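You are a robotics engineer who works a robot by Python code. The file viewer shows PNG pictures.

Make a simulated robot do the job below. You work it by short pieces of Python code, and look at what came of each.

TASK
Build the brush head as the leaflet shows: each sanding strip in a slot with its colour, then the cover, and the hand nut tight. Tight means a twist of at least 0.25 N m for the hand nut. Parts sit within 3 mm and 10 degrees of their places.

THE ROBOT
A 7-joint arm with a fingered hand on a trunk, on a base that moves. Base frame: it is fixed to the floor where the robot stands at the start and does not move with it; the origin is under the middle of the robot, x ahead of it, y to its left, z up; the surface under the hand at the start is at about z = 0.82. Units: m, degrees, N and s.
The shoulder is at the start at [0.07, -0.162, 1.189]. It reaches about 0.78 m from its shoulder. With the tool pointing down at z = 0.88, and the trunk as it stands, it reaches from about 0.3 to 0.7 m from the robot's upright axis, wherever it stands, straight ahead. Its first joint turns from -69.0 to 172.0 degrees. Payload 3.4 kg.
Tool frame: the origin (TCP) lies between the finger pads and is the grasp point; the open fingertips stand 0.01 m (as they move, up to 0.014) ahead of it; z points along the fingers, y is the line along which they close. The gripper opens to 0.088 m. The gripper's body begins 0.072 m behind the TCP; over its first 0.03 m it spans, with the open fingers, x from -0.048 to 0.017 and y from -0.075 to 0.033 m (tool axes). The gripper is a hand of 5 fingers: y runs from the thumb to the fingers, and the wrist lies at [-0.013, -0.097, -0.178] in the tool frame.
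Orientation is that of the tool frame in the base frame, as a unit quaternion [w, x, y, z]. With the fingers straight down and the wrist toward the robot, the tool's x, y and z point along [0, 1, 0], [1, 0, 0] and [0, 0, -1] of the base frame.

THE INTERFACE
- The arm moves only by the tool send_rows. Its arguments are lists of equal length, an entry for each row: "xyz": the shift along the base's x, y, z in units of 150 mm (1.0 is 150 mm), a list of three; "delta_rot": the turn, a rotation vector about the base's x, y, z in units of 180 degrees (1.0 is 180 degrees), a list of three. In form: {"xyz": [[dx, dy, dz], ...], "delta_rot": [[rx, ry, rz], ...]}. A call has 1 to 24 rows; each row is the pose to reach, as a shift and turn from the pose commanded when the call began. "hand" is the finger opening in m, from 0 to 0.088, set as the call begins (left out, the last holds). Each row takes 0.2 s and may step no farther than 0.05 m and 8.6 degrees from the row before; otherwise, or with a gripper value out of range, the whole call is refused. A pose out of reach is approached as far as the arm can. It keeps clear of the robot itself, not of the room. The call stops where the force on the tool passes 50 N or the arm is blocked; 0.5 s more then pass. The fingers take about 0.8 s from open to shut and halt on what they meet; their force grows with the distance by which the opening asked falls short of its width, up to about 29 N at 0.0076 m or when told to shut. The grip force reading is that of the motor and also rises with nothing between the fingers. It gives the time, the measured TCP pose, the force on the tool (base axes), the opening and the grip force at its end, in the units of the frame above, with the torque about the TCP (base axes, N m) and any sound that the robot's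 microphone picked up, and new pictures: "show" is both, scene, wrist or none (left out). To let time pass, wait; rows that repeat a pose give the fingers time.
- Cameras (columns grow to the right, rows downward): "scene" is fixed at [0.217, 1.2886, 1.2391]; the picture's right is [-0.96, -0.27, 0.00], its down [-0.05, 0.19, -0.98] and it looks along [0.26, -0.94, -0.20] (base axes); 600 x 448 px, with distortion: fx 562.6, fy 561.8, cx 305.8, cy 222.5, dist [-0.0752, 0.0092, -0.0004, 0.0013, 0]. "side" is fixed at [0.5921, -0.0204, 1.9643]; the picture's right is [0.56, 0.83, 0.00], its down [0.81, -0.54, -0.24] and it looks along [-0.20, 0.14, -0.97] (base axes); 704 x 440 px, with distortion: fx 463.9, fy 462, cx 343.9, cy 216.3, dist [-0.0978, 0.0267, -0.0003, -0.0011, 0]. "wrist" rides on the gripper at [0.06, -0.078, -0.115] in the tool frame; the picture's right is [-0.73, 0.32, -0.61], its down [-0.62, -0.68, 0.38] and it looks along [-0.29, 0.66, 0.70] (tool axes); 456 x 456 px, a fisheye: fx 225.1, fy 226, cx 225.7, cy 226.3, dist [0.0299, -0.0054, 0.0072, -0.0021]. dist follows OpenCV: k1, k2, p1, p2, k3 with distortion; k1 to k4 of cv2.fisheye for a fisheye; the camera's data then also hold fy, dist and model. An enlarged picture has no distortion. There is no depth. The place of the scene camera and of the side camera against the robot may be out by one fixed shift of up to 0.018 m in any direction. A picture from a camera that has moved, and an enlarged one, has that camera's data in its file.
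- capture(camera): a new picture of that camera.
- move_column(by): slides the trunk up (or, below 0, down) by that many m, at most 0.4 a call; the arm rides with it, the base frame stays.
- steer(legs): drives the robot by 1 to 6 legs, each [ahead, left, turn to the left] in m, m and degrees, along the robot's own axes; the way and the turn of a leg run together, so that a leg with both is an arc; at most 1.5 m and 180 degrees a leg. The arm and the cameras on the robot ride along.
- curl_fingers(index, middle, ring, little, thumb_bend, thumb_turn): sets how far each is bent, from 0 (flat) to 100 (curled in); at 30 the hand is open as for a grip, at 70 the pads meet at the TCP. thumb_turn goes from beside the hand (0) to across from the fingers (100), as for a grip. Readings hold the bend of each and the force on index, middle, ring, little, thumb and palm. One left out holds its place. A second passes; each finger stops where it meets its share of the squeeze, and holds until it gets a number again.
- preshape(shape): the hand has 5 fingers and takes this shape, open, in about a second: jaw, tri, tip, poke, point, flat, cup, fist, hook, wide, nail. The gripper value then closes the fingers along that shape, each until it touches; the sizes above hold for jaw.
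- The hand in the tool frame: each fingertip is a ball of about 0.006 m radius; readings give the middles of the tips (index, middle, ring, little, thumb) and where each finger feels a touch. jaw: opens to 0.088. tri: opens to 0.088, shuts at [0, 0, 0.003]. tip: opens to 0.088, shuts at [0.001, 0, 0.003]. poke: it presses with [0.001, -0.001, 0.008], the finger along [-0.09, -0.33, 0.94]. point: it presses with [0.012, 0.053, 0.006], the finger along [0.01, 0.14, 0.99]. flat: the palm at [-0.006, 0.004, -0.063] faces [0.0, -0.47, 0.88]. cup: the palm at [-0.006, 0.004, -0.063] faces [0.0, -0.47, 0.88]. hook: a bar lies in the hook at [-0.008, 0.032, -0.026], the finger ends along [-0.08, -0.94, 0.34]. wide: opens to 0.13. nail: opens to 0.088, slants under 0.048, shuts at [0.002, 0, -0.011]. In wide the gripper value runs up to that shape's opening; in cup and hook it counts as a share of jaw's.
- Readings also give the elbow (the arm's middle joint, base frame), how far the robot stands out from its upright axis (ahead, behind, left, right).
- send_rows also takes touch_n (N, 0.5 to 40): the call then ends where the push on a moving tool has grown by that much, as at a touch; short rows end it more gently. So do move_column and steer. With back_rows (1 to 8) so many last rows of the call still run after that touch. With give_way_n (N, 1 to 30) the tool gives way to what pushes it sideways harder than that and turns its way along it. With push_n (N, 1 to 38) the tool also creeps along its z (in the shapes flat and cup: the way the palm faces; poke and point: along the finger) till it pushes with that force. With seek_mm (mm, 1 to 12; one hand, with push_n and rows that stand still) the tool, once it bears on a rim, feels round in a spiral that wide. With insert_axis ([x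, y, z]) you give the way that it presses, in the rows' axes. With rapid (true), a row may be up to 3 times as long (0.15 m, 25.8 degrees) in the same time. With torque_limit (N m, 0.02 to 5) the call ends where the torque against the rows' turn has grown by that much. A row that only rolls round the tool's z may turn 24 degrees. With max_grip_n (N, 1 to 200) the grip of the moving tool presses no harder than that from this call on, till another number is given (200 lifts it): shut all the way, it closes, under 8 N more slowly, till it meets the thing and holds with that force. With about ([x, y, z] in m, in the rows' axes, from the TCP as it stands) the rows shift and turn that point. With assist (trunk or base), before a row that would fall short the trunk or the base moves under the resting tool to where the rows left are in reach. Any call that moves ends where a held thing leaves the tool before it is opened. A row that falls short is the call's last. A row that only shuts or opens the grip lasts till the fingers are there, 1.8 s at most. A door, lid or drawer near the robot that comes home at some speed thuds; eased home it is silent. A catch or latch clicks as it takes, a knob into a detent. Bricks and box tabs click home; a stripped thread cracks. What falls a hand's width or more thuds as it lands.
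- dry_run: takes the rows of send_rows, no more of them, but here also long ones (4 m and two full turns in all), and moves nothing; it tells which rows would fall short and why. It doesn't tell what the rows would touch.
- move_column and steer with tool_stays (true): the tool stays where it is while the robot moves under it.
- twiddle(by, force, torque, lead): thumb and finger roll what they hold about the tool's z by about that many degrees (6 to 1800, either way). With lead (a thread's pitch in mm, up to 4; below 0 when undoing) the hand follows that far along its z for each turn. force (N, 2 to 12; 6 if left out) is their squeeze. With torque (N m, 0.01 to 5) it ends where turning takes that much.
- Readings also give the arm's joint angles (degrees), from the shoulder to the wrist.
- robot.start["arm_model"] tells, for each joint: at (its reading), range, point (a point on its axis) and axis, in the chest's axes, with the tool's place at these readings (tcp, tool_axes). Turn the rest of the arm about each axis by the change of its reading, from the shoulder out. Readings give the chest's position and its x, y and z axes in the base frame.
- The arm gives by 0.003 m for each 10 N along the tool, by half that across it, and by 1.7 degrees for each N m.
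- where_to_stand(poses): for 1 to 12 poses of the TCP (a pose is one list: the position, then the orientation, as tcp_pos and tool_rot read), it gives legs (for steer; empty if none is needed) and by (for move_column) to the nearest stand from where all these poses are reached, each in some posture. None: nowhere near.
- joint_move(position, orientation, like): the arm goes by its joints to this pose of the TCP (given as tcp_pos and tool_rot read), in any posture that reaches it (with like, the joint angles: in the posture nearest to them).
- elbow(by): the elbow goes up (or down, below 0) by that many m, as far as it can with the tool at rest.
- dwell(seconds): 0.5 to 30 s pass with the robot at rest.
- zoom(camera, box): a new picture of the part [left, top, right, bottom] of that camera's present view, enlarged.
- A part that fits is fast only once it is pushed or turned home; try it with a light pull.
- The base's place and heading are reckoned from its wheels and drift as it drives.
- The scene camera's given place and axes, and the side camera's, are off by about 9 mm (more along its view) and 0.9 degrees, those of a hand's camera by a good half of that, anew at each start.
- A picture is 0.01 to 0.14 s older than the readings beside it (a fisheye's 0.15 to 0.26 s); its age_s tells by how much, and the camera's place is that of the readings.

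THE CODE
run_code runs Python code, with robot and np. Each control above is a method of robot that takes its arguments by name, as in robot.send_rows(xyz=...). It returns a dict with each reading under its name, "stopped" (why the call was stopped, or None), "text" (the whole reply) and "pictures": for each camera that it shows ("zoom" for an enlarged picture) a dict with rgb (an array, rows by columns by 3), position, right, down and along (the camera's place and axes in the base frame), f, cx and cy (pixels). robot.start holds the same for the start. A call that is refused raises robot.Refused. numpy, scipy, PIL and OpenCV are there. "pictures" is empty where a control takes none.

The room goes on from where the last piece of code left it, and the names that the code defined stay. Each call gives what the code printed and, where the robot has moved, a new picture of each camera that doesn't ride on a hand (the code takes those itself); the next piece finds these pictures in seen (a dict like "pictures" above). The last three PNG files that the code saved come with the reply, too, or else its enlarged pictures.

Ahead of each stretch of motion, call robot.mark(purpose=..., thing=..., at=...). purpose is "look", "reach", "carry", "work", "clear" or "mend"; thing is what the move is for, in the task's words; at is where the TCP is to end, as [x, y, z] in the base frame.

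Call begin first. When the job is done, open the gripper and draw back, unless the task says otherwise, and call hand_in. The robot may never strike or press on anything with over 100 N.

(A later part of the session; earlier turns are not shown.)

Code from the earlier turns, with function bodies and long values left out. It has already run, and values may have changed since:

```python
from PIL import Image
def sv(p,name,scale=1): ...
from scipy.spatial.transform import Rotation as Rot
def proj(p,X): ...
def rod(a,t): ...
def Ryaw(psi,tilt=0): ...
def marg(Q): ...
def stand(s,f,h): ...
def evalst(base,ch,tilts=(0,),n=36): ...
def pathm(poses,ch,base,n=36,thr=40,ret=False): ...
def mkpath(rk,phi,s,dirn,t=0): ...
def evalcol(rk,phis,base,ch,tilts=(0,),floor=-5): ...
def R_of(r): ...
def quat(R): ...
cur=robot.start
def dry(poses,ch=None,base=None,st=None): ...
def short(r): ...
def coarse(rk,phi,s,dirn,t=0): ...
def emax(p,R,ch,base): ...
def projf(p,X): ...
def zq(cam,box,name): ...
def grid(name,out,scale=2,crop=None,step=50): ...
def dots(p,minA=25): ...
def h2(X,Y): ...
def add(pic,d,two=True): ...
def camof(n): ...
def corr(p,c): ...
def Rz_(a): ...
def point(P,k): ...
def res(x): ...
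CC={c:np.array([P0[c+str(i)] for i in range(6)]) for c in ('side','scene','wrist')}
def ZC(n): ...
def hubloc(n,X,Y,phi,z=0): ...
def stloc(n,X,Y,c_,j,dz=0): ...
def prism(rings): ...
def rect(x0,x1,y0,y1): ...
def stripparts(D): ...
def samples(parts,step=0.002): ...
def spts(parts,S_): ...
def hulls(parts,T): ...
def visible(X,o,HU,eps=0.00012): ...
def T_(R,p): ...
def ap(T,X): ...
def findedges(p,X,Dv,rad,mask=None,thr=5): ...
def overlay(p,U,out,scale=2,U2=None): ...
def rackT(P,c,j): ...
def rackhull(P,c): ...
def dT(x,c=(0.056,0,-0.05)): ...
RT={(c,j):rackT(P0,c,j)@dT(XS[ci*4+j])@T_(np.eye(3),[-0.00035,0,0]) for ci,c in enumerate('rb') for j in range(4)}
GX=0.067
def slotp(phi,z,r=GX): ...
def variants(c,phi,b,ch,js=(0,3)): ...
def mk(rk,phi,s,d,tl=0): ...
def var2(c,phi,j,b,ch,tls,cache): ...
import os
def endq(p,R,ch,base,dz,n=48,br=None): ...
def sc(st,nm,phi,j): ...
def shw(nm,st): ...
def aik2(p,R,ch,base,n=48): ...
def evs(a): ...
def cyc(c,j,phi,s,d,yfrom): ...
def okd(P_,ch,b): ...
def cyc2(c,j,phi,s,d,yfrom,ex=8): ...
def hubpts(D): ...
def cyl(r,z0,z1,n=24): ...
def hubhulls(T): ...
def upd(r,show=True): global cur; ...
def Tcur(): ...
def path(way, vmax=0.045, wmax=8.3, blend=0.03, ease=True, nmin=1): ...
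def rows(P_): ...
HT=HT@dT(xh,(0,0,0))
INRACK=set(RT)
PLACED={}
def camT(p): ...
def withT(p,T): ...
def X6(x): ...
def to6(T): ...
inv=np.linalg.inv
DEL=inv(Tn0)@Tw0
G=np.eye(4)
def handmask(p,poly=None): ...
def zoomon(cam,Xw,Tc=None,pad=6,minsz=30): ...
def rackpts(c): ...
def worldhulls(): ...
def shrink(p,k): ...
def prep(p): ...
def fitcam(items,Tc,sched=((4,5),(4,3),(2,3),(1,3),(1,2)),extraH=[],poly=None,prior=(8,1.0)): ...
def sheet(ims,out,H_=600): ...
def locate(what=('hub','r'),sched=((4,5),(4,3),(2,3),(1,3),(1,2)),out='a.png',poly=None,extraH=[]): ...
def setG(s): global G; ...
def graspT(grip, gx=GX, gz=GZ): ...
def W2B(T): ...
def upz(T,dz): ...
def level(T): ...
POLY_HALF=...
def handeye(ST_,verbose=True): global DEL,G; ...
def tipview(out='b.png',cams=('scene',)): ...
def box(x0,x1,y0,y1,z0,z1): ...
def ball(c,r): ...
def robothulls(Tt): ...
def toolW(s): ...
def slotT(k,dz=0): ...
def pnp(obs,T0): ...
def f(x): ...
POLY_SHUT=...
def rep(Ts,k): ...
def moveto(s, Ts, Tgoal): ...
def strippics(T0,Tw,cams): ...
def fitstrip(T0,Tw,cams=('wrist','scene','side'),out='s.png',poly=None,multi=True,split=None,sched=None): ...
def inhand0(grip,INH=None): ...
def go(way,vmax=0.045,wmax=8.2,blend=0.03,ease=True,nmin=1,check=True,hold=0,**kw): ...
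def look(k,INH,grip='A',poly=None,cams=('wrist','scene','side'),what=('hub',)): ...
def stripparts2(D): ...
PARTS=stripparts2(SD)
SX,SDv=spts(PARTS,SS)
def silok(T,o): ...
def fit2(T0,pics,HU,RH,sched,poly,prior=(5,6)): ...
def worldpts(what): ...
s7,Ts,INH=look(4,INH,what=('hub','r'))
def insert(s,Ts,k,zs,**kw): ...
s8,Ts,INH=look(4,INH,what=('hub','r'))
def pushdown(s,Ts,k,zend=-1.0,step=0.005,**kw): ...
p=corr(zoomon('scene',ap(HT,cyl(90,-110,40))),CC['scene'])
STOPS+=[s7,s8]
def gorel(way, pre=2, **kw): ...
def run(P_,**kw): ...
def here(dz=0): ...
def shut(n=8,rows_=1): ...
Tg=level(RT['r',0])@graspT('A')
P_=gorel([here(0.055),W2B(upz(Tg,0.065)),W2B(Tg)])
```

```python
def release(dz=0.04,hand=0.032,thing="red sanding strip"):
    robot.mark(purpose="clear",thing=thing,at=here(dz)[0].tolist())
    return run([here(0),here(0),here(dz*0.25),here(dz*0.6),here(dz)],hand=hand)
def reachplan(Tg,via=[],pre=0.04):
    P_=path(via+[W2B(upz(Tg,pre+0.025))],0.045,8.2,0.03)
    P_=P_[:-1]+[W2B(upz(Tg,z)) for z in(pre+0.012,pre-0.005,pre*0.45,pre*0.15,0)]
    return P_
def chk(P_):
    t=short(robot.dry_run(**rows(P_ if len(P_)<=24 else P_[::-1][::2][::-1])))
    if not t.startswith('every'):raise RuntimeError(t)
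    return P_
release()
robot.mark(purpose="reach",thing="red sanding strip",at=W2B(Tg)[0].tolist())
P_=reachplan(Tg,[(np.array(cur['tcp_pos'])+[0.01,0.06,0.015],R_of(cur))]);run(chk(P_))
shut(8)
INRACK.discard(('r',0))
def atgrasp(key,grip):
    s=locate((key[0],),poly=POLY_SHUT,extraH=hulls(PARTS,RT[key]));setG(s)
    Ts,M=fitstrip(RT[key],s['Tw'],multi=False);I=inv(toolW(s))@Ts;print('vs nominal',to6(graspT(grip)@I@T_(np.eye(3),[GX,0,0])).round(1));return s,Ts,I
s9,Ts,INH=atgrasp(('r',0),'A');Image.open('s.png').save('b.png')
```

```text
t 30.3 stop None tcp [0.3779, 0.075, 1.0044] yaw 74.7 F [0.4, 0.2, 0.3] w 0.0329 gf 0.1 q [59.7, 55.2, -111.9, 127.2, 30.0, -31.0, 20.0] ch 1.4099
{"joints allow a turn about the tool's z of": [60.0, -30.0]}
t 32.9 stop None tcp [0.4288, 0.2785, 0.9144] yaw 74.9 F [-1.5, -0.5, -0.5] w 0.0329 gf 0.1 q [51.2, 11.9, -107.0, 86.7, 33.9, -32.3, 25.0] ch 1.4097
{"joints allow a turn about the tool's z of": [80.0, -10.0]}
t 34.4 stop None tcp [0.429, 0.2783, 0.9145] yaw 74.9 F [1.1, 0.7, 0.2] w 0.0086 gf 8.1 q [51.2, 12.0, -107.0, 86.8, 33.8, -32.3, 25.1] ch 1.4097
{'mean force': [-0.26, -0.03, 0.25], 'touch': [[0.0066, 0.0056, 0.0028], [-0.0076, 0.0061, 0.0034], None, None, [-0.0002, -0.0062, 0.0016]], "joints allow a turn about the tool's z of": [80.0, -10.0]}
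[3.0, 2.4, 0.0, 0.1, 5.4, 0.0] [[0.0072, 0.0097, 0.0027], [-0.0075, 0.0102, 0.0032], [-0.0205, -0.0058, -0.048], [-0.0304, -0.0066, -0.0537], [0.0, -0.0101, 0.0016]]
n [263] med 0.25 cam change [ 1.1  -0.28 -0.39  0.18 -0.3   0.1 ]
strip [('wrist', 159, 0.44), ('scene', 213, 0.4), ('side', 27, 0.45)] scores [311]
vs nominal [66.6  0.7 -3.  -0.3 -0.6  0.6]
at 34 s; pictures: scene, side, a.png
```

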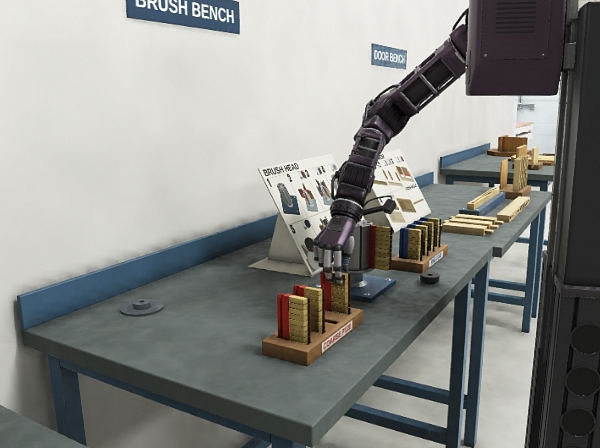

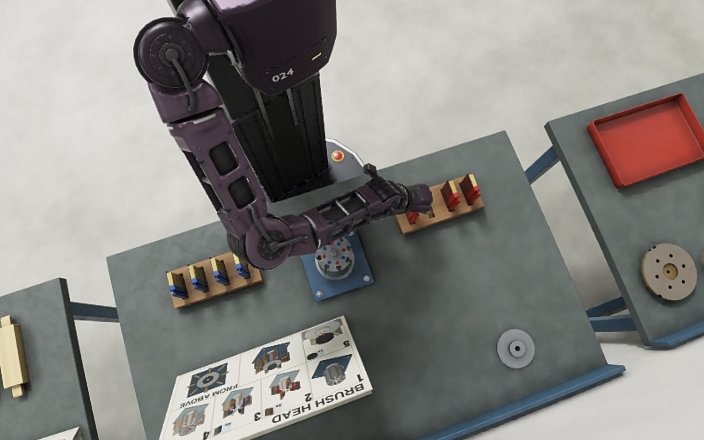

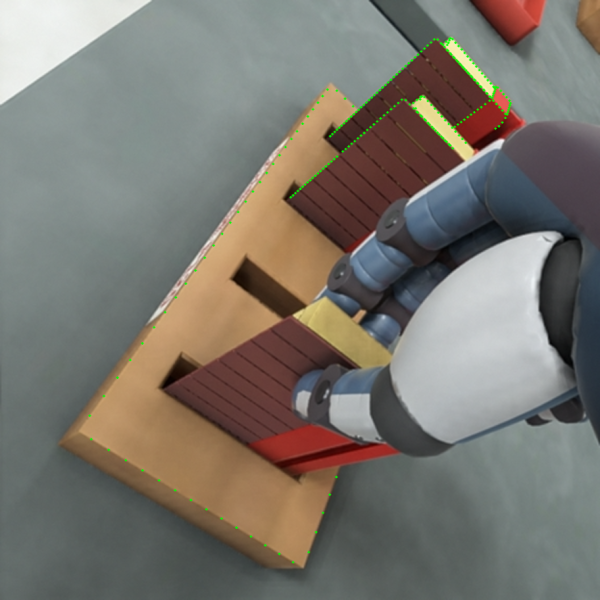

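```python
def yawof(R):return np.degrees(np.arctan2(R[1,1],R[0,1]))
def clearance(P_,INH):
    B=np.array([[x,y,-0.1] for x in np.linspace(.029,.089,7) for y in(-.006,.006)]);out=[]
    for p,R in P_:
        X=ap(G@T_(R,p)@INH,B);L=ap(inv(HT),X);r=np.hypot(L[:,0],L[:,1])
        c1=np.hypot(np.maximum(r-0.089,0),np.maximum(L[:,2],0)).min();c2=np.hypot(np.maximum(r-0.005,0),np.maximum(L[:,2]-0.026,0)).min();c3=1
        for k in INRACK:
            l=ap(inv(RT[k]),X);c3=min(c3,np.linalg.norm(np.maximum(np.abs(l-[.059,0,-.05])-[.03,.006,.05],0),axis=1).min())
        out.append([c1,c2,c3])
    return (np.array(out)*1000).round().astype(int).T
def carryplan(INH,k,dyaw,vias,gap=0.008,lift=0.125,vmax=0.042):
    p0,R0=here();Th=slotT(k,0.0995+gap)@inv(INH);pe,Re=W2B(Th)
    pts=[p0+[0,0,0.035],p0+[0,0,lift]]+[np.array(v) for v in vias]+[pe+[0,0,0.018]]
    d=np.r_[0,0,np.cumsum([np.linalg.norm(b-a) for a,b in zip(pts[1:-1],pts[2:])])];d/=d[-1]
    Rerr=Rot.from_matrix(Re@(Rz_(dyaw)@R0).T).as_rotvec()
    way=[(p,Rot.from_rotvec(Rerr*t).as_matrix()@Rz_(dyaw*t)@R0) for p,t in zip(pts,d)]
    P_=[(p0+[0,0,0.008],R0)]+path(way,vmax,8.3,0.028,ease=False)
    return P_+[(pe+[0,0,0.007],Re),(pe+[0,0,0.001],Re),(pe,Re),(pe,Re)]
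def arc(phi,r,z):return ap(inv(G),slotp(phi,z,r))
P_=carryplan(INH,6,90,[arc(130,0.11,1.10),arc(195,0.075,1.10)]);print(len(P_));print(clearance(P_,INH))
chk(P_)
robot.mark(purpose="carry",thing="red sanding strip",at=W2B(slotT(6)@inv(INH))[0].tolist())
run(P_);print(cur['finger forces'],cur['fingertips'])
s10,Ts,INH=look(6,INH,what=('hub',));sv(robot.capture(camera='wrist')['pictures']['wrist'],'c.png',2);Image.open('s.png').save('b.png')
```

```text
19
[[119 119 119 115  94  73  52  38  33  33  33  33  32  29  25  14   8   7   7]
 [203 203 203 199 178 157 136 116  99  79  60  45  33  19  25  25  25  25  25]
 [ 92  92  92  98 124 149 174 200 226 239 211 184 163 151 141 135 132 132 132]]
t 38.5 stop None tcp [0.4233, -0.0067, 1.0735] yaw 164.5 F [-0.3, 0.2, -0.7] w 0.0086 gf 7.7 q [88.9, 43.2, -121.8, 104.2, 118.8, -71.1, -117.7] ch 1.4103
{'touch': [[0.0074, 0.0059, 0.0026], [-0.0061, 0.006, 0.0028], None, None, [0.0, -0.0062, 0.0021]], "joints allow a turn about the tool's z of": [80.0, -130.0]}
[3.5, 3.4, 0.0, 0.0, 6.9, 0.0] [[0.0072, 0.0097, 0.0027], [-0.0068, 0.0091, 0.0029], [-0.0208, -0.005, -0.0544], [-0.031, -0.0062, -0.0587], [0.0, -0.0101, 0.0016]]
n [289] med 0.15 cam change [-1.11 -1.43  1.32 -0.1   0.3   0.09]
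strip [('wrist', 225, 0.39), ('scene', 339, 0.52)] scores [417, 417, 417, 417, 417, 417, 417]
  only ['wrist']  rot [ 1.74  0.12 -0.86] foot tip err [-1.9   1.55  7.84] top err [ -1.71  -1.48 107.39]
  only ['scene']  rot [ 1.99 -0.32 -0.14] foot tip err [0.06 2.97 8.25] top err [ -0.51  -0.49 107.78]
  rot [ 1.85 -0.09 -0.42] foot tip err [-1.14  2.27  8.73] top err [ -1.3   -0.93 108.28]
  in hand moved [ 0.46  2.2   1.68  2.1  -0.13 -0.32] vs nominal [66.9 -0.9 -1.3  1.8 -0.7  0.3]
at 39 s; pictures: scene, side, s.png, c.png, b.png
```

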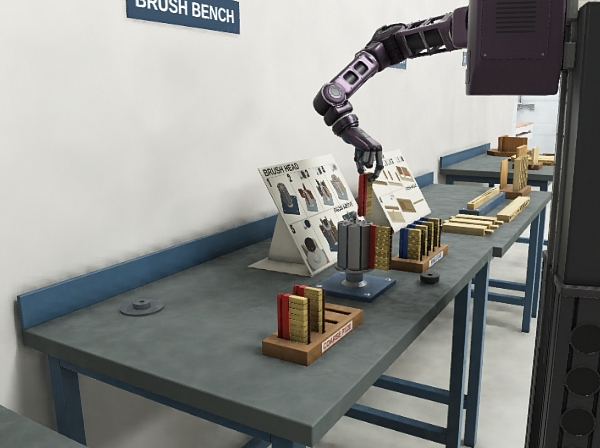

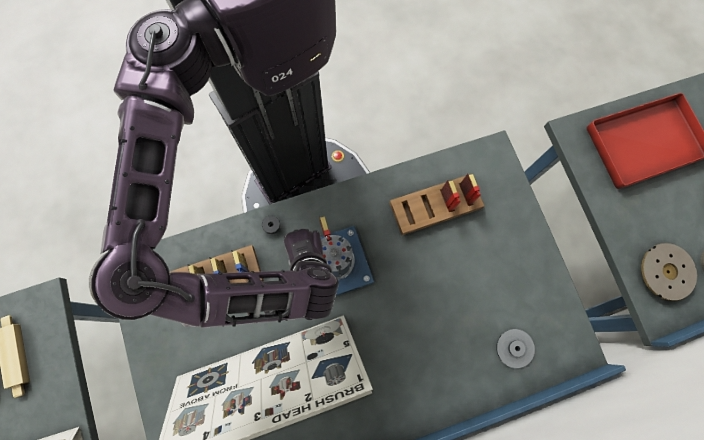

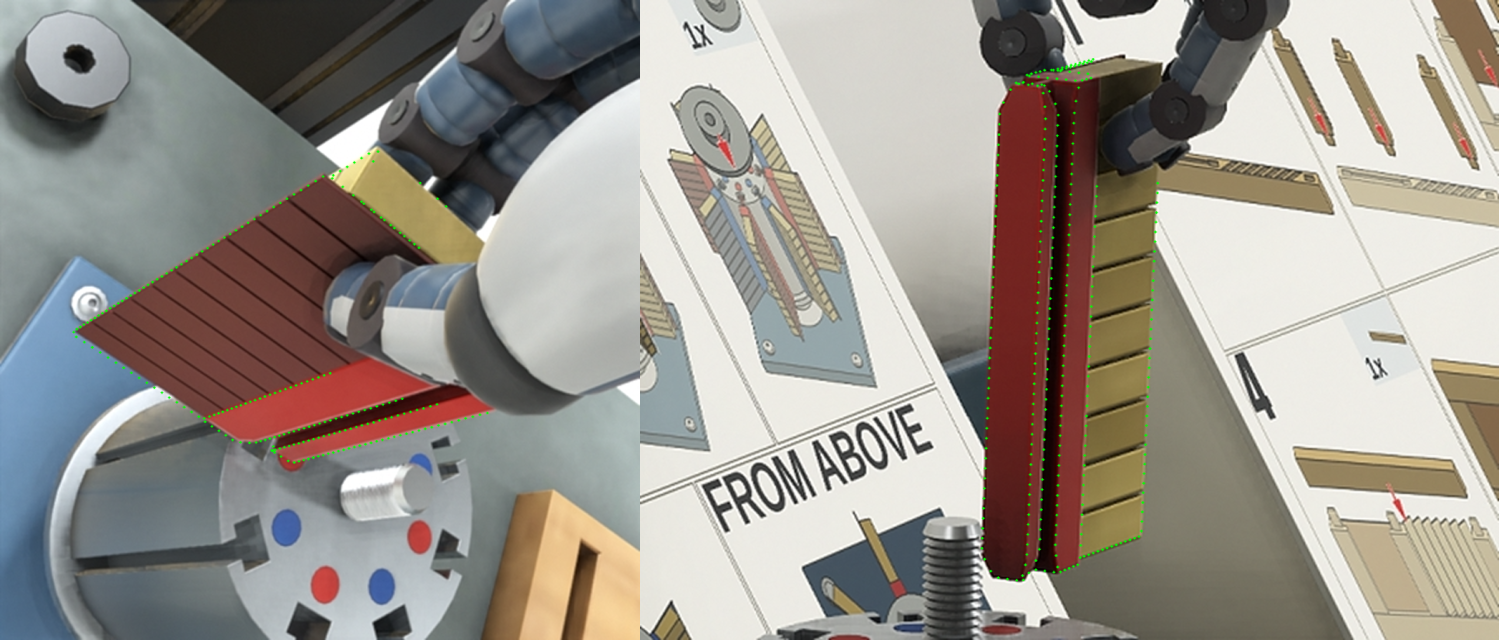

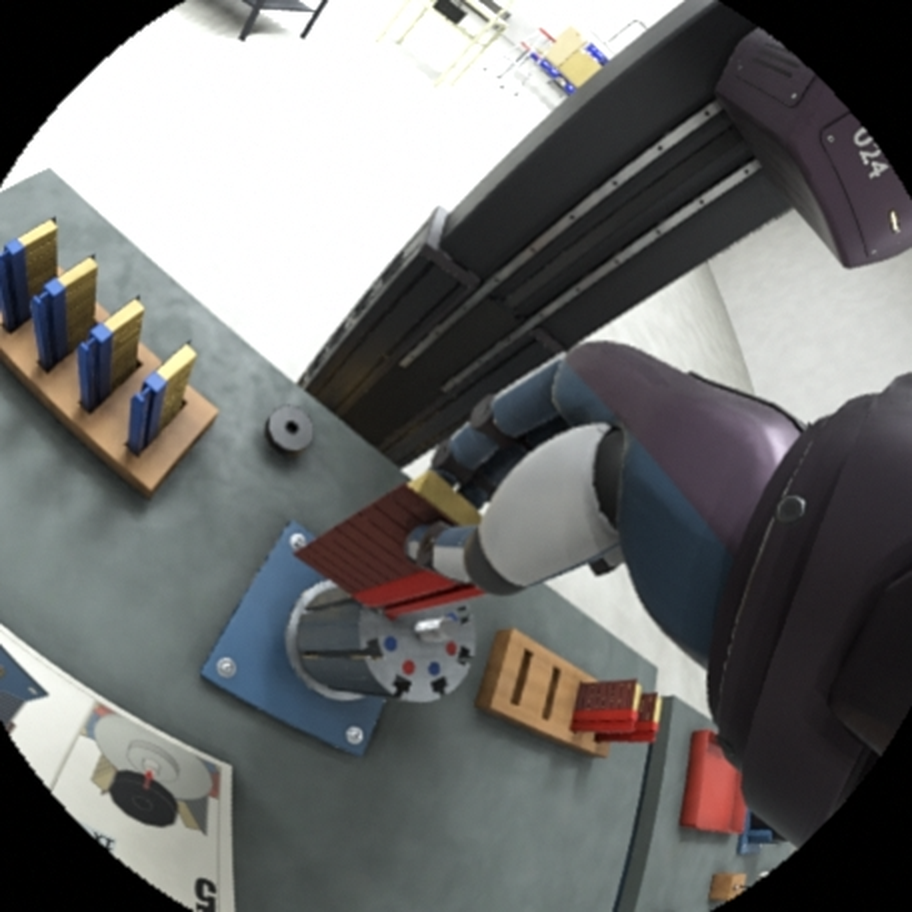

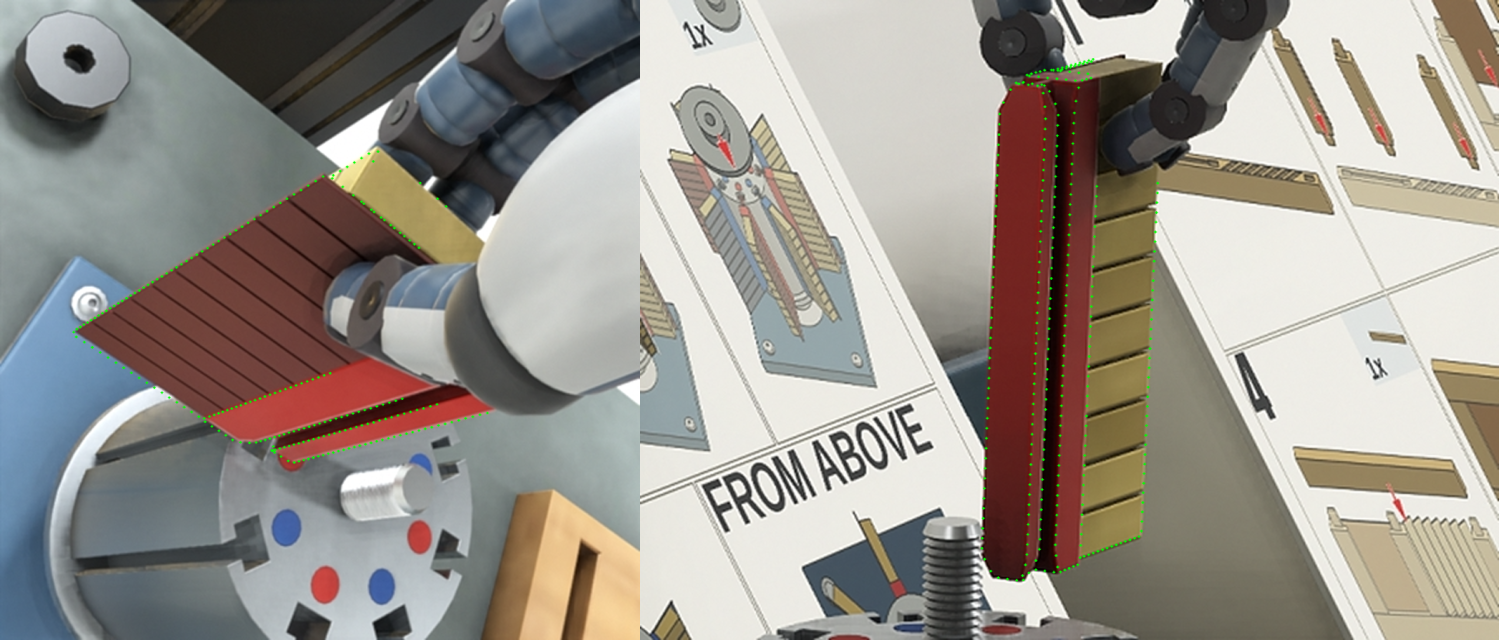

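```python
STOPS.append(s10)
_look=look
def look(k,INH,grip='A',**kw):
    o=_look(k,INH,grip,**kw);a=np.array(Image.open('a.png'));s=np.array(Image.open('s.png'));os.remove('a.png');os.remove('s.png');sheet([s,a],'look.png',450);return o
ENTER=[106.5,104,101.5,99,96,92,87]
insert(s10,Ts,6,ENTER,touch_n=2.0);print(cur['finger forces'],cur['wrist_torque'])
s11,Ts,INH=look(6,INH)
```

```text
t 40.5 stop None tcp [0.4256, -0.0094, 1.0516] yaw 165.2 F [-0.6, 0.1, 0.0] w 0.0076 gf 7.8 q [85.1, 41.7, -121.3, 99.3, 119.2, -71.8, -121.7] ch 1.4103
{'touch': [[0.0072, 0.0057, 0.0034], [-0.007, 0.0066, 0.0034], None, None, [0.0002, -0.0055, 0.0035]], "joints allow a turn about the tool's z of": [80.0, -120.0]}
[3.7, 3.1, 0.0, 0.0, 6.9, 0.0] [-0.02, 0.05, 0.02]
n [265] med 0.14 cam change [-1.24  1.1  -0.   -0.    0.12 -0.09]
strip [('wrist', 213, 0.27), ('scene', 288, 0.36)] scores [401, 402, 401, 401, 402, 401, 401]
  only ['wrist']  rot [-1.13  0.46 -0.33] foot tip err [ -0.17  -0.27 -13.37] top err [ 0.64  1.68 86.21]
  only ['scene']  rot [-1.49  0.32 -0.41] foot tip err [ -4.43  -2.25 -12.25] top err [-3.86  0.33 87.32]
  rot [-1.34  0.44 -0.44] foot tip err [  0.02  -0.1  -12.91] top err [ 0.79  2.24 86.66]
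  in hand moved [-0.58 -1.75  0.02 -1.36  0.37 -0.72] vs nominal [66.9 -0.7 -1.6  0.4 -0.3 -0.5]
at 40 s; pictures: scene, side, look.png
```

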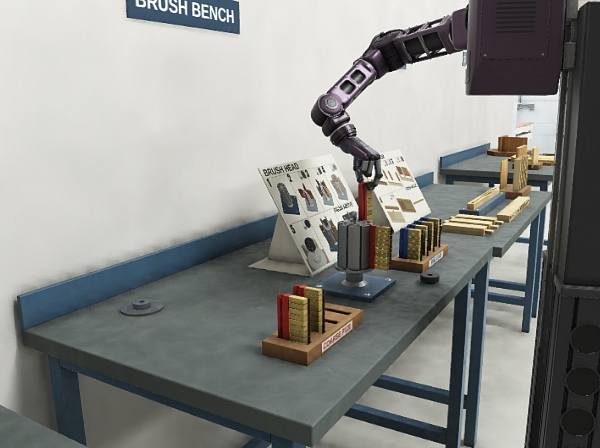

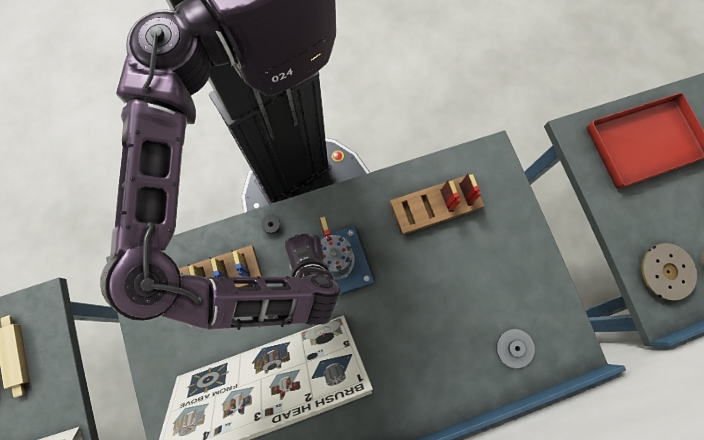

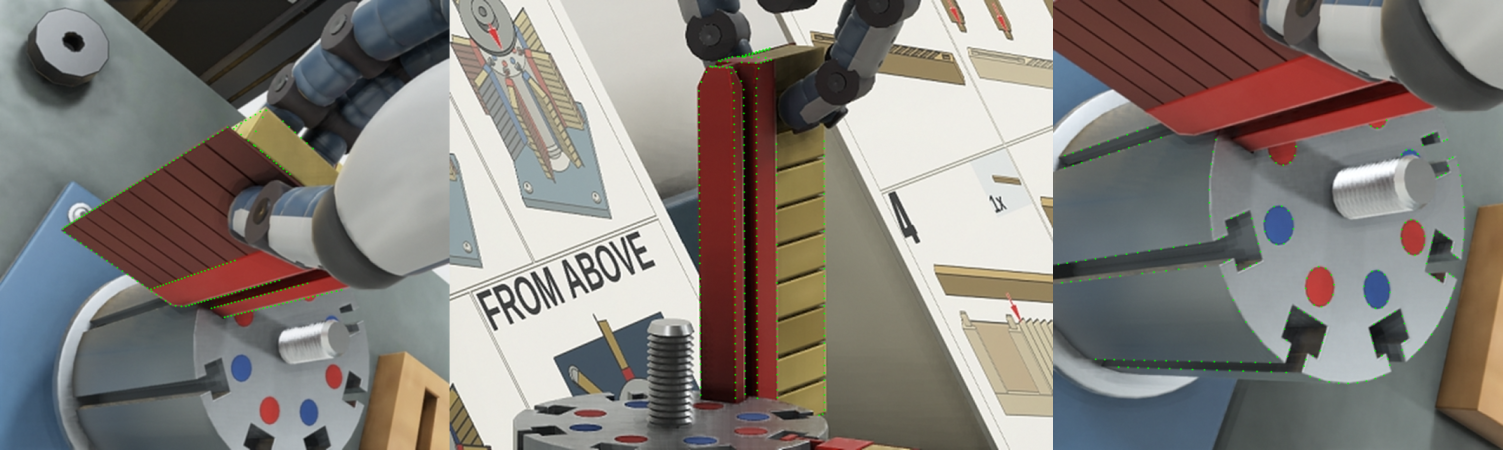

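```python
pushdown(s11,Ts,6,touch_n=3);print(cur['finger forces'])
def seatcheck(k,INH,grip='A'):
    Tt=G@Tcur();s=locate(('hub',),poly=POLY_SHUT,extraH=hulls(PARTS,slotT(k)),sched=((4,4),(2,3),(1,3),(1,2)));setG(s)
    Ts,M=fitstrip(slotT(k),s['Tw'],multi=False);rep(Ts,k);a=np.array(Image.open('a.png'));b=np.array(Image.open('s.png'));os.remove('a.png');os.remove('s.png');sheet([b,a],'look.png',450);return Ts
Ts=seatcheck(6,INH)
p0,R0=here()
for st in[(0.3,-0.05,-15,1.41),(0.33,-0.04,-15,1.41),(0.33,-0.07,-10,1.41),(0.36,-0.06,-8,1.41),(0.3,-0.02,-20,1.41)]:
    b=stand(*st[:3]);print(st,[(j[2],j[1],okd(cyc2(*j,165+st[2]),st[3],b)) for j in [('r',2,75,-90,-90),('r',3,75,-90,-90),('r',2,-15,-90,-180),('r',3,-15,-90,-180),('b',3,30,-90,-135),('b',3,120,-90,-45),('b',2,120,-90,-45),('b',1,210,-90,45)]])
```

```text
t 44.4 stop None tcp [0.423, -0.0096, 0.9658] yaw 165.1 F [0.8, 1.4, 0.7] w 0.0072 gf 8.0 q [72.7, 35.9, -121.5, 85.8, 116.3, -66.5, -128.9] ch 1.4128
{'touch': [[0.0064, 0.0056, 0.003], [-0.0073, 0.0051, 0.0032], None, None, [-0.0002, -0.0055, 0.0031]], "joints allow a turn about the tool's z of": [90.0, -120.0]}
[3.2, 3.3, 0.1, 0.1, 7.1, 0.0]
n [94] med 0.32 cam change [-5.89 -1.12  7.32 -1.04  2.59 -0.07]
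strip [('wrist', 120, 0.25), ('scene', 50, 0.98)] scores [126]
  rot [-1.79  3.02 -0.38] foot tip err [ -5.95  -2.68 -98.43] top err [-0.69  0.41  0.98]
(0.3, -0.05, -15, 1.41) [(75, 2, True), (75, 3, True), (-15, 2, False), (-15, 3, False), (30, 3, False), (120, 3, True), (120, 2, False), (210, 1, False)]
(0.33, -0.04, -15, 1.41) [(75, 2, True), (75, 3, True), (-15, 2, False), (-15, 3, False), (30, 3, False), (120, 3, True), (120, 2, False), (210, 1, False)]
(0.33, -0.07, -10, 1.41) [(75, 2, True), (75, 3, True), (-15, 2, False), (-15, 3, False), (30, 3, False), (120, 3, False), (120, 2, False), (210, 1, False)]
(0.36, -0.06, -8, 1.41) [(75, 2, True), (75, 3, True), (-15, 2, False), (-15, 3, False), (30, 3, False), (120, 3, False), (120, 2, False), (210, 1, False)]
(0.3, -0.02, -20, 1.41) [(75, 2, True), (75, 3, False), (-15, 2, False), (-15, 3, False), (30, 3, False), (120, 3, True), (120, 2, True), (210, 1, False)]
at 44 s; pictures: scene, side, look.png
```

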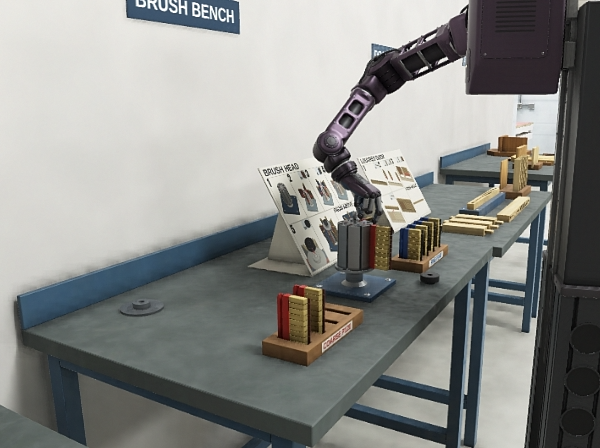

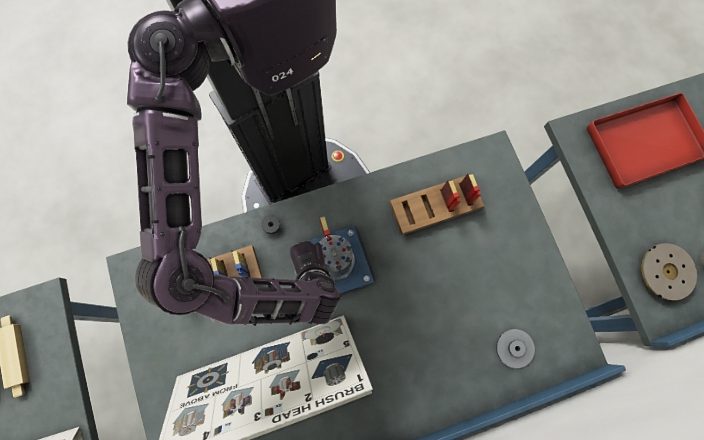

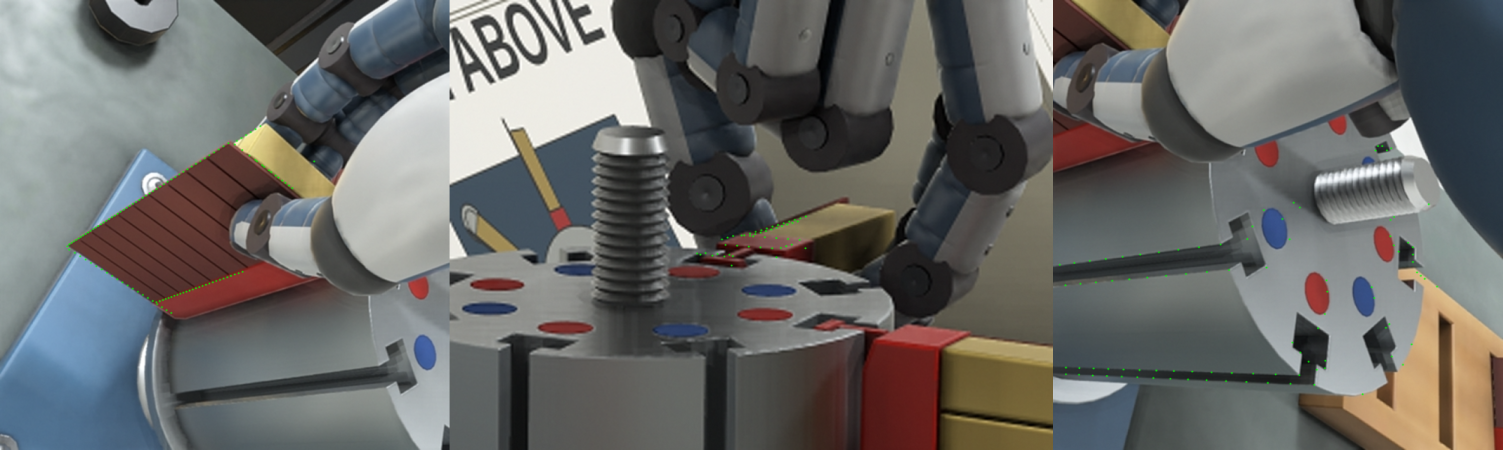

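```python
PLACED[6]=slotT(6);STOPS.append(s11);handeye(STOPS,False)
release(0.07)
for st in[(0.3,-0.05,-15,1.41),(0.4,-0.1,0,1.43),(0.45,-0.08,-5,1.43)]:
    b=stand(*st[:3])
    for j in[('r',2,-15,-90,-180),('r',3,-15,-90,-180)]:
        print(st,j,short(dry(cyc2(*j,165+st[2]),st[3],b))[:150])
    m,q,q2=endq(slotp(-15,0.965),Ryaw(-105),st[3],b,0.115);print(m,q,q2)
```

```text
t 46.8 stop None tcp [0.4244, -0.0085, 1.0365] yaw 165.1 F [0.3, 0.4, -0.7] w 0.0316 gf 0.0 q [82.4, 40.8, -120.8, 97.2, 118.0, -70.9, -122.5] ch 1.4116
{"joints allow a turn about the tool's z of": [80.0, -120.0]}
(0.3, -0.05, -15, 1.41) ('r', 2, -15, -90, -180) would fall short: row 6, 7, 8, 9 (row 6: joint 3, 5, 6 at its end (1 is at the shoulder); short by 0.063 m and 157.0 degrees; another posture of the a
(0.3, -0.05, -15, 1.41) ('r', 3, -15, -90, -180) would fall short: row 6, 7, 8, 9 (row 6: joint 5, 6 at its end (1 is at the shoulder); short by 0.073 m and 163.0 degrees; another posture of the arm 
4.179567846866718 [  76.765     2.5315 -136.305    52.4107   85.6727  -75.5503  149.9097] [  98.3072    5.1674 -142.3374   74.1612   97.5034  -76.8204  153.7044]
(0.4, -0.1, 0, 1.43) ('r', 2, -15, -90, -180) would fall short: row 6, 7, 8, 9 (row 6: joint 3, 6 at its end (1 is at the shoulder); short by 0.06 m and 149.0 degrees; another posture of the arm r
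(0.4, -0.1, 0, 1.43) ('r', 3, -15, -90, -180) would fall short: row 6, 7, 8, 9 (row 6: joint 3, 6 at its end (1 is at the shoulder); short by 0.069 m and 152.0 degrees; another posture of the arm 
10.41083437294418 [  67.1607   -8.6119  115.9622   50.3653 -138.0853  -42.7984   91.3629] [  90.6676  -12.5892  130.6012   74.508  -153.5688  -35.7066   85.677 ]
(0.45, -0.08, -5, 1.43) ('r', 2, -15, -90, -180) would fall short: row 6, 7, 8, 9 (row 6: joint 3, 6, 7 at its end (1 is at the shoulder); short by 0.049 m and 120.0 degrees; another posture of the a
(0.45, -0.08, -5, 1.43) ('r', 3, -15, -90, -180) would fall short: row 6, 7, 8, 9 (row 6: joint 3, 6, 7 at its end (1 is at the shoulder); short by 0.054 m and 120.0 degrees; another posture of the a
9.82904390705059 [  70.1987   -8.2218  123.4735   53.5566 -146.9174  -35.8446   90.2616] [  91.094   -13.171   130.8035   76.8066 -151.9109  -31.2601   79.9845]
at 47 s; pictures: scene, side
```

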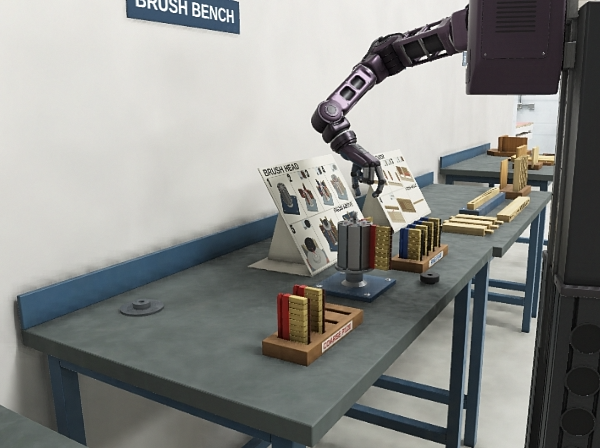

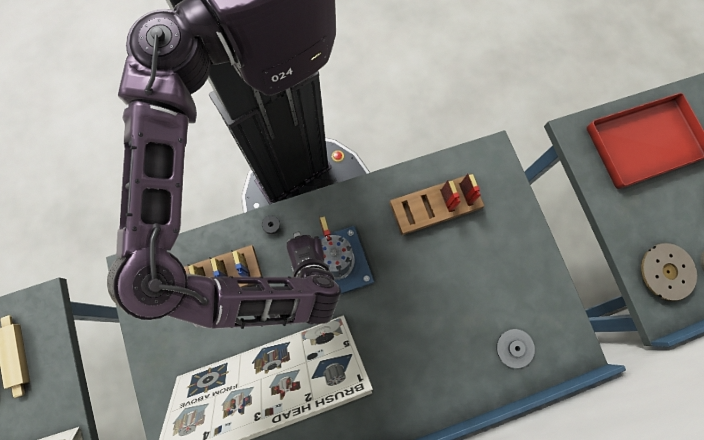

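```python
def unwrap(rvs):
    out=[];prev=np.zeros(3)
    for v in rvs:
        v=np.array(v);n=np.linalg.norm(v);c=[v] if n<1e-9 else [v+2*k*v/n for k in(-1,0,1)]
        prev=min(c,key=lambda w:np.linalg.norm(w-prev));out.append(prev.tolist())
    return out
def dry(poses,ch=None,base=None,st=None):
    st=st or cur;p0=np.array(st['tcp_pos']);R0=R_of(st);xyz=[];rot=[];b0=st['robot x, y, heading'];c0=st['chest position']
    for p,R in poses:
        p=np.array(p,float)
        if base is not None:
            Rb=rod([0,0,1],np.radians(b0[2]-base[2]));p=Rb@(p-[base[0],base[1],ch])+[b0[0],b0[1],c0[2]];R=Rb@R
        xyz.append(((p-p0)/0.15).tolist());rot.append((Rot.from_matrix(R@R0.T).as_rotvec()/np.pi).tolist())
    return robot.dry_run(xyz=xyz,delta_rot=unwrap(rot))
def rows(P_):
    p0=np.array(cur['tcp_pos']);R0=R_of(cur)
    return dict(xyz=[((p-p0)/0.15).tolist() for p,R in P_],delta_rot=unwrap([(Rot.from_matrix(R@R0.T).as_rotvec()/np.pi).tolist() for p,R in P_]))
J=[('r',2,75,-90,-90),('r',3,75,-90,-90),('r',2,-15,-90,-180),('r',3,-15,-90,-180),('b',0,300,-270,135),('b',1,300,-270,135),('b',1,30,-270,225),('b',2,30,-90,-135),('b',3,120,-90,-45),('b',2,120,-90,-45),('b',1,210,-90,45),('b',3,210,-90,45)]
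print(' '*24,*[f"{j[2]}{'A' if j[3]==-90 else 'B'}{j[1]}".ljust(6) for j in J])
for st in[(0.3,-0.05,-15,1.41),(0.33,-0.04,-15,1.41),(0.33,-0.07,-10,1.41),(0.36,-0.06,-8,1.41),(0.3,-0.02,-20,1.41),(0.33,0.0,-25,1.41),(0.28,-0.06,-22,1.41),(0.42,-0.1,0,1.41)]:
    b=stand(*st[:3]);print(str(st).ljust(24),*[('ok' if okd(cyc2(*j,165+st[2]),st[3],b) else '-').ljust(6) for j in J],round(endq(slotp(-15,0.965),Ryaw(-105),st[3],b,0.115)[0]))
```

```text
75A2   75A3   -15A2  -15A3  300B0  300B1  30B1   30A2   120A3  120A2  210A1  210A3 
(0.3, -0.05, -15, 1.41)  ok     ok     ok     ok     -      -      -      -      ok     -      -      ok     4
(0.33, -0.04, -15, 1.41) ok     ok     ok     ok     -      -      -      -      ok     -      -      ok     2
(0.33, -0.07, -10, 1.41) ok     ok     ok     ok     -      -      -      -      -      -      -      -      4
(0.36, -0.06, -8, 1.41)  ok     ok     ok     ok     -      -      -      -      -      -      -      -      4
(0.3, -0.02, -20, 1.41)  ok     -      ok     -      -      -      -      ok     ok     ok     -      ok     2
(0.33, 0.0, -25, 1.41)   ok     ok     ok     ok     -      ok     ok     ok     ok     ok     -      ok     3
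(0.28, -0.06, -22, 1.41) -      -      -      -      -      ok     -      ok     ok     ok     -      ok     1
(0.42, -0.1, 0, 1.41)    ok     ok     ok     ok     -      -      -      -      -      -      -      -      12
at 47 s; pictures: scene, side
```

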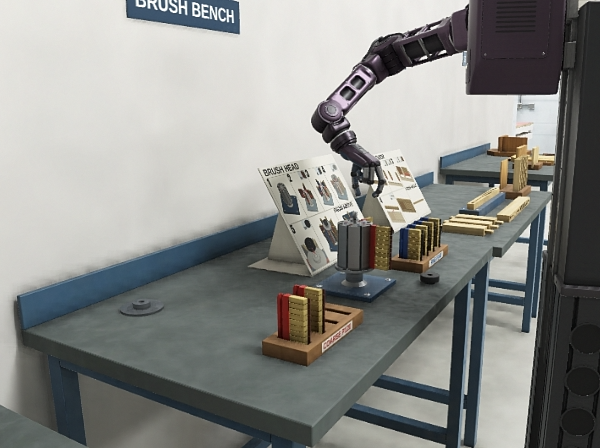

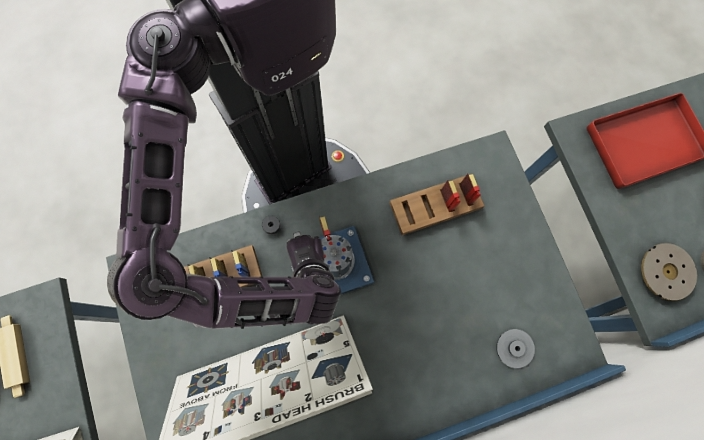

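```python
def cyc3(c,j,phi,s,d,yfrom,ex=5,tl=3):
    P_=cyc(c,j,phi,s,d,yfrom);p,R=P_[-1];R=Rz_(np.sign(d)*ex)@R;ph=P_[-2][0]
    return P_[:-1]+[(ph,R@rod(a,np.radians(tl))) for a in([1,0,0],[0,1,0],[-1,0,0],[0,-1,0])]+[(p,R@rod(a,np.radians(tl))) for a in([0,-1,0],[-1,0,0],[0,1,0],[1,0,0])]
J=[('r',2,75,-90,-90),('r',3,75,-90,-90),('r',2,-15,-90,-180),('r',3,-15,-90,-180),('b',0,300,-270,135),('b',1,300,-270,135),('b',1,30,-270,225),('b',2,30,-90,-135),('b',3,120,-90,-45),('b',2,120,-90,-45),('b',1,120,-90,-45),('b',1,210,-90,45),('b',2,210,-90,45)]
print(' '*24,*[f"{j[2]}{'A' if j[3]==-90 else 'B'}{j[1]}".ljust(6) for j in J])
for st in[(0.33,0.0,-25,1.41),(0.36,-0.02,-20,1.41),(0.38,-0.03,-15,1.41),(0.3,0.02,-25,1.41),(0.3,0.02,-25,1.37),(0.33,0.0,-22,1.36),(0.3,0.05,-30,1.38),(0.34,0.04,-30,1.38),(0.27,0.0,-18,1.38)]:
    b=stand(*st[:3]);print(str(st).ljust(24),*[('ok' if okd(cyc3(*j,165+st[2]),st[3],b) else '-').ljust(6) for j in J])
```

```text
75A2   75A3   -15A2  -15A3  300B0  300B1  30B1   30A2   120A3  120A2  120A1  210A1  210A2 
(0.33, 0.0, -25, 1.41)   ok     ok     ok     ok     -      ok     ok     ok     ok     ok     -      -      ok    
(0.36, -0.02, -20, 1.41) ok     ok     ok     ok     -      -      -      -      ok     -      -      -      -     
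(0.38, -0.03, -15, 1.41) ok     ok     ok     ok     -      -      -      -      -      -      -      -      -     
(0.3, 0.02, -25, 1.41)   ok     -      ok     -      ok     -      -      ok     ok     ok     ok     ok     ok    
(0.3, 0.02, -25, 1.37)   ok     ok     ok     ok     -      -      -      ok     ok     ok     ok     ok     ok    
(0.33, 0.0, -22, 1.36)   ok     ok     ok     ok     -      -      -      ok     ok     ok     ok     ok     ok    
(0.3, 0.05, -30, 1.38)   ok     -      ok     -      -      -      -      ok     ok     ok     ok     ok     ok    
(0.34, 0.04, -30, 1.38)  ok     ok     ok     ok     -      -      -      ok     ok     ok     ok     ok     ok    
(0.27, 0.0, -18, 1.38)   ok     ok     ok     ok     -      -      -      ok     ok     ok     -      -      ok
at 47 s; pictures: scene, side
```

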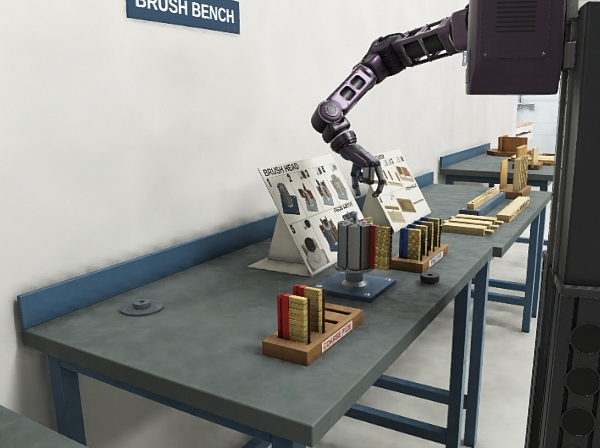

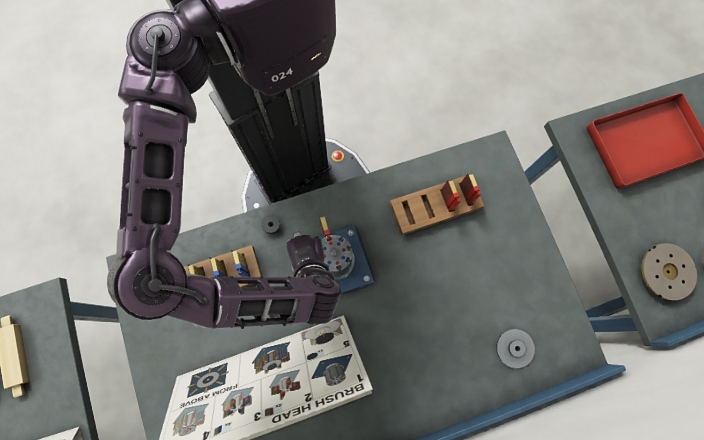

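```python
def legto(b):
    x,y,h=cur['robot x, y, heading'];d=Rz_(-h)[:2,:2]@np.array([b[0]-x,b[1]-y]);th=np.radians(b[2]-h)
    if abs(th)>1e-3:d=np.linalg.solve(np.array([[np.sin(th),np.cos(th)-1],[1-np.cos(th),np.sin(th)]])/th,d)
    return [float(d[0]),float(d[1]),float(np.degrees(th))]
b2=stand(0.32,0.01,-24);print(b2,legto(b2))
robot.mark(purpose="reach",thing="red sanding strip",at=W2B(level(RT['r',3])@graspT('A'))[0].tolist())
upd(robot.steer(legs=[legto(b2)]));print(cur['robot x, y, heading']);STAND=2
sv(robot.capture(camera='wrist')['pictures']['wrist'],'c.png',1.5)
s12=locate(('hub','r','b'),sched=((8,6),(6,5),(4,4),(2,3),(1,3),(1,2)),poly=POLY_HALF)
```

```text
(np.float64(0.09408495017349731), np.float64(0.3060196434068416), -24) [-0.02147518385289722, 0.15456814125183052, -23.9]
t 48.9 stop None tcp [0.3388, 0.018, 1.0367] yaw 140.4 F [0.7, -0.5, 0.7] w 0.0316 gf 0.1 q [82.3, 40.6, -120.8, 97.1, 118.1, -70.9, -122.5] ch 1.4114
[0.098, 0.3052, -25.1]
n [322, 441, 415] med 0.26 cam change [-4.24  1.37 -1.69  0.2   0.23 -0.13]
at 49 s; pictures: scene, side, c.png, a.png
```

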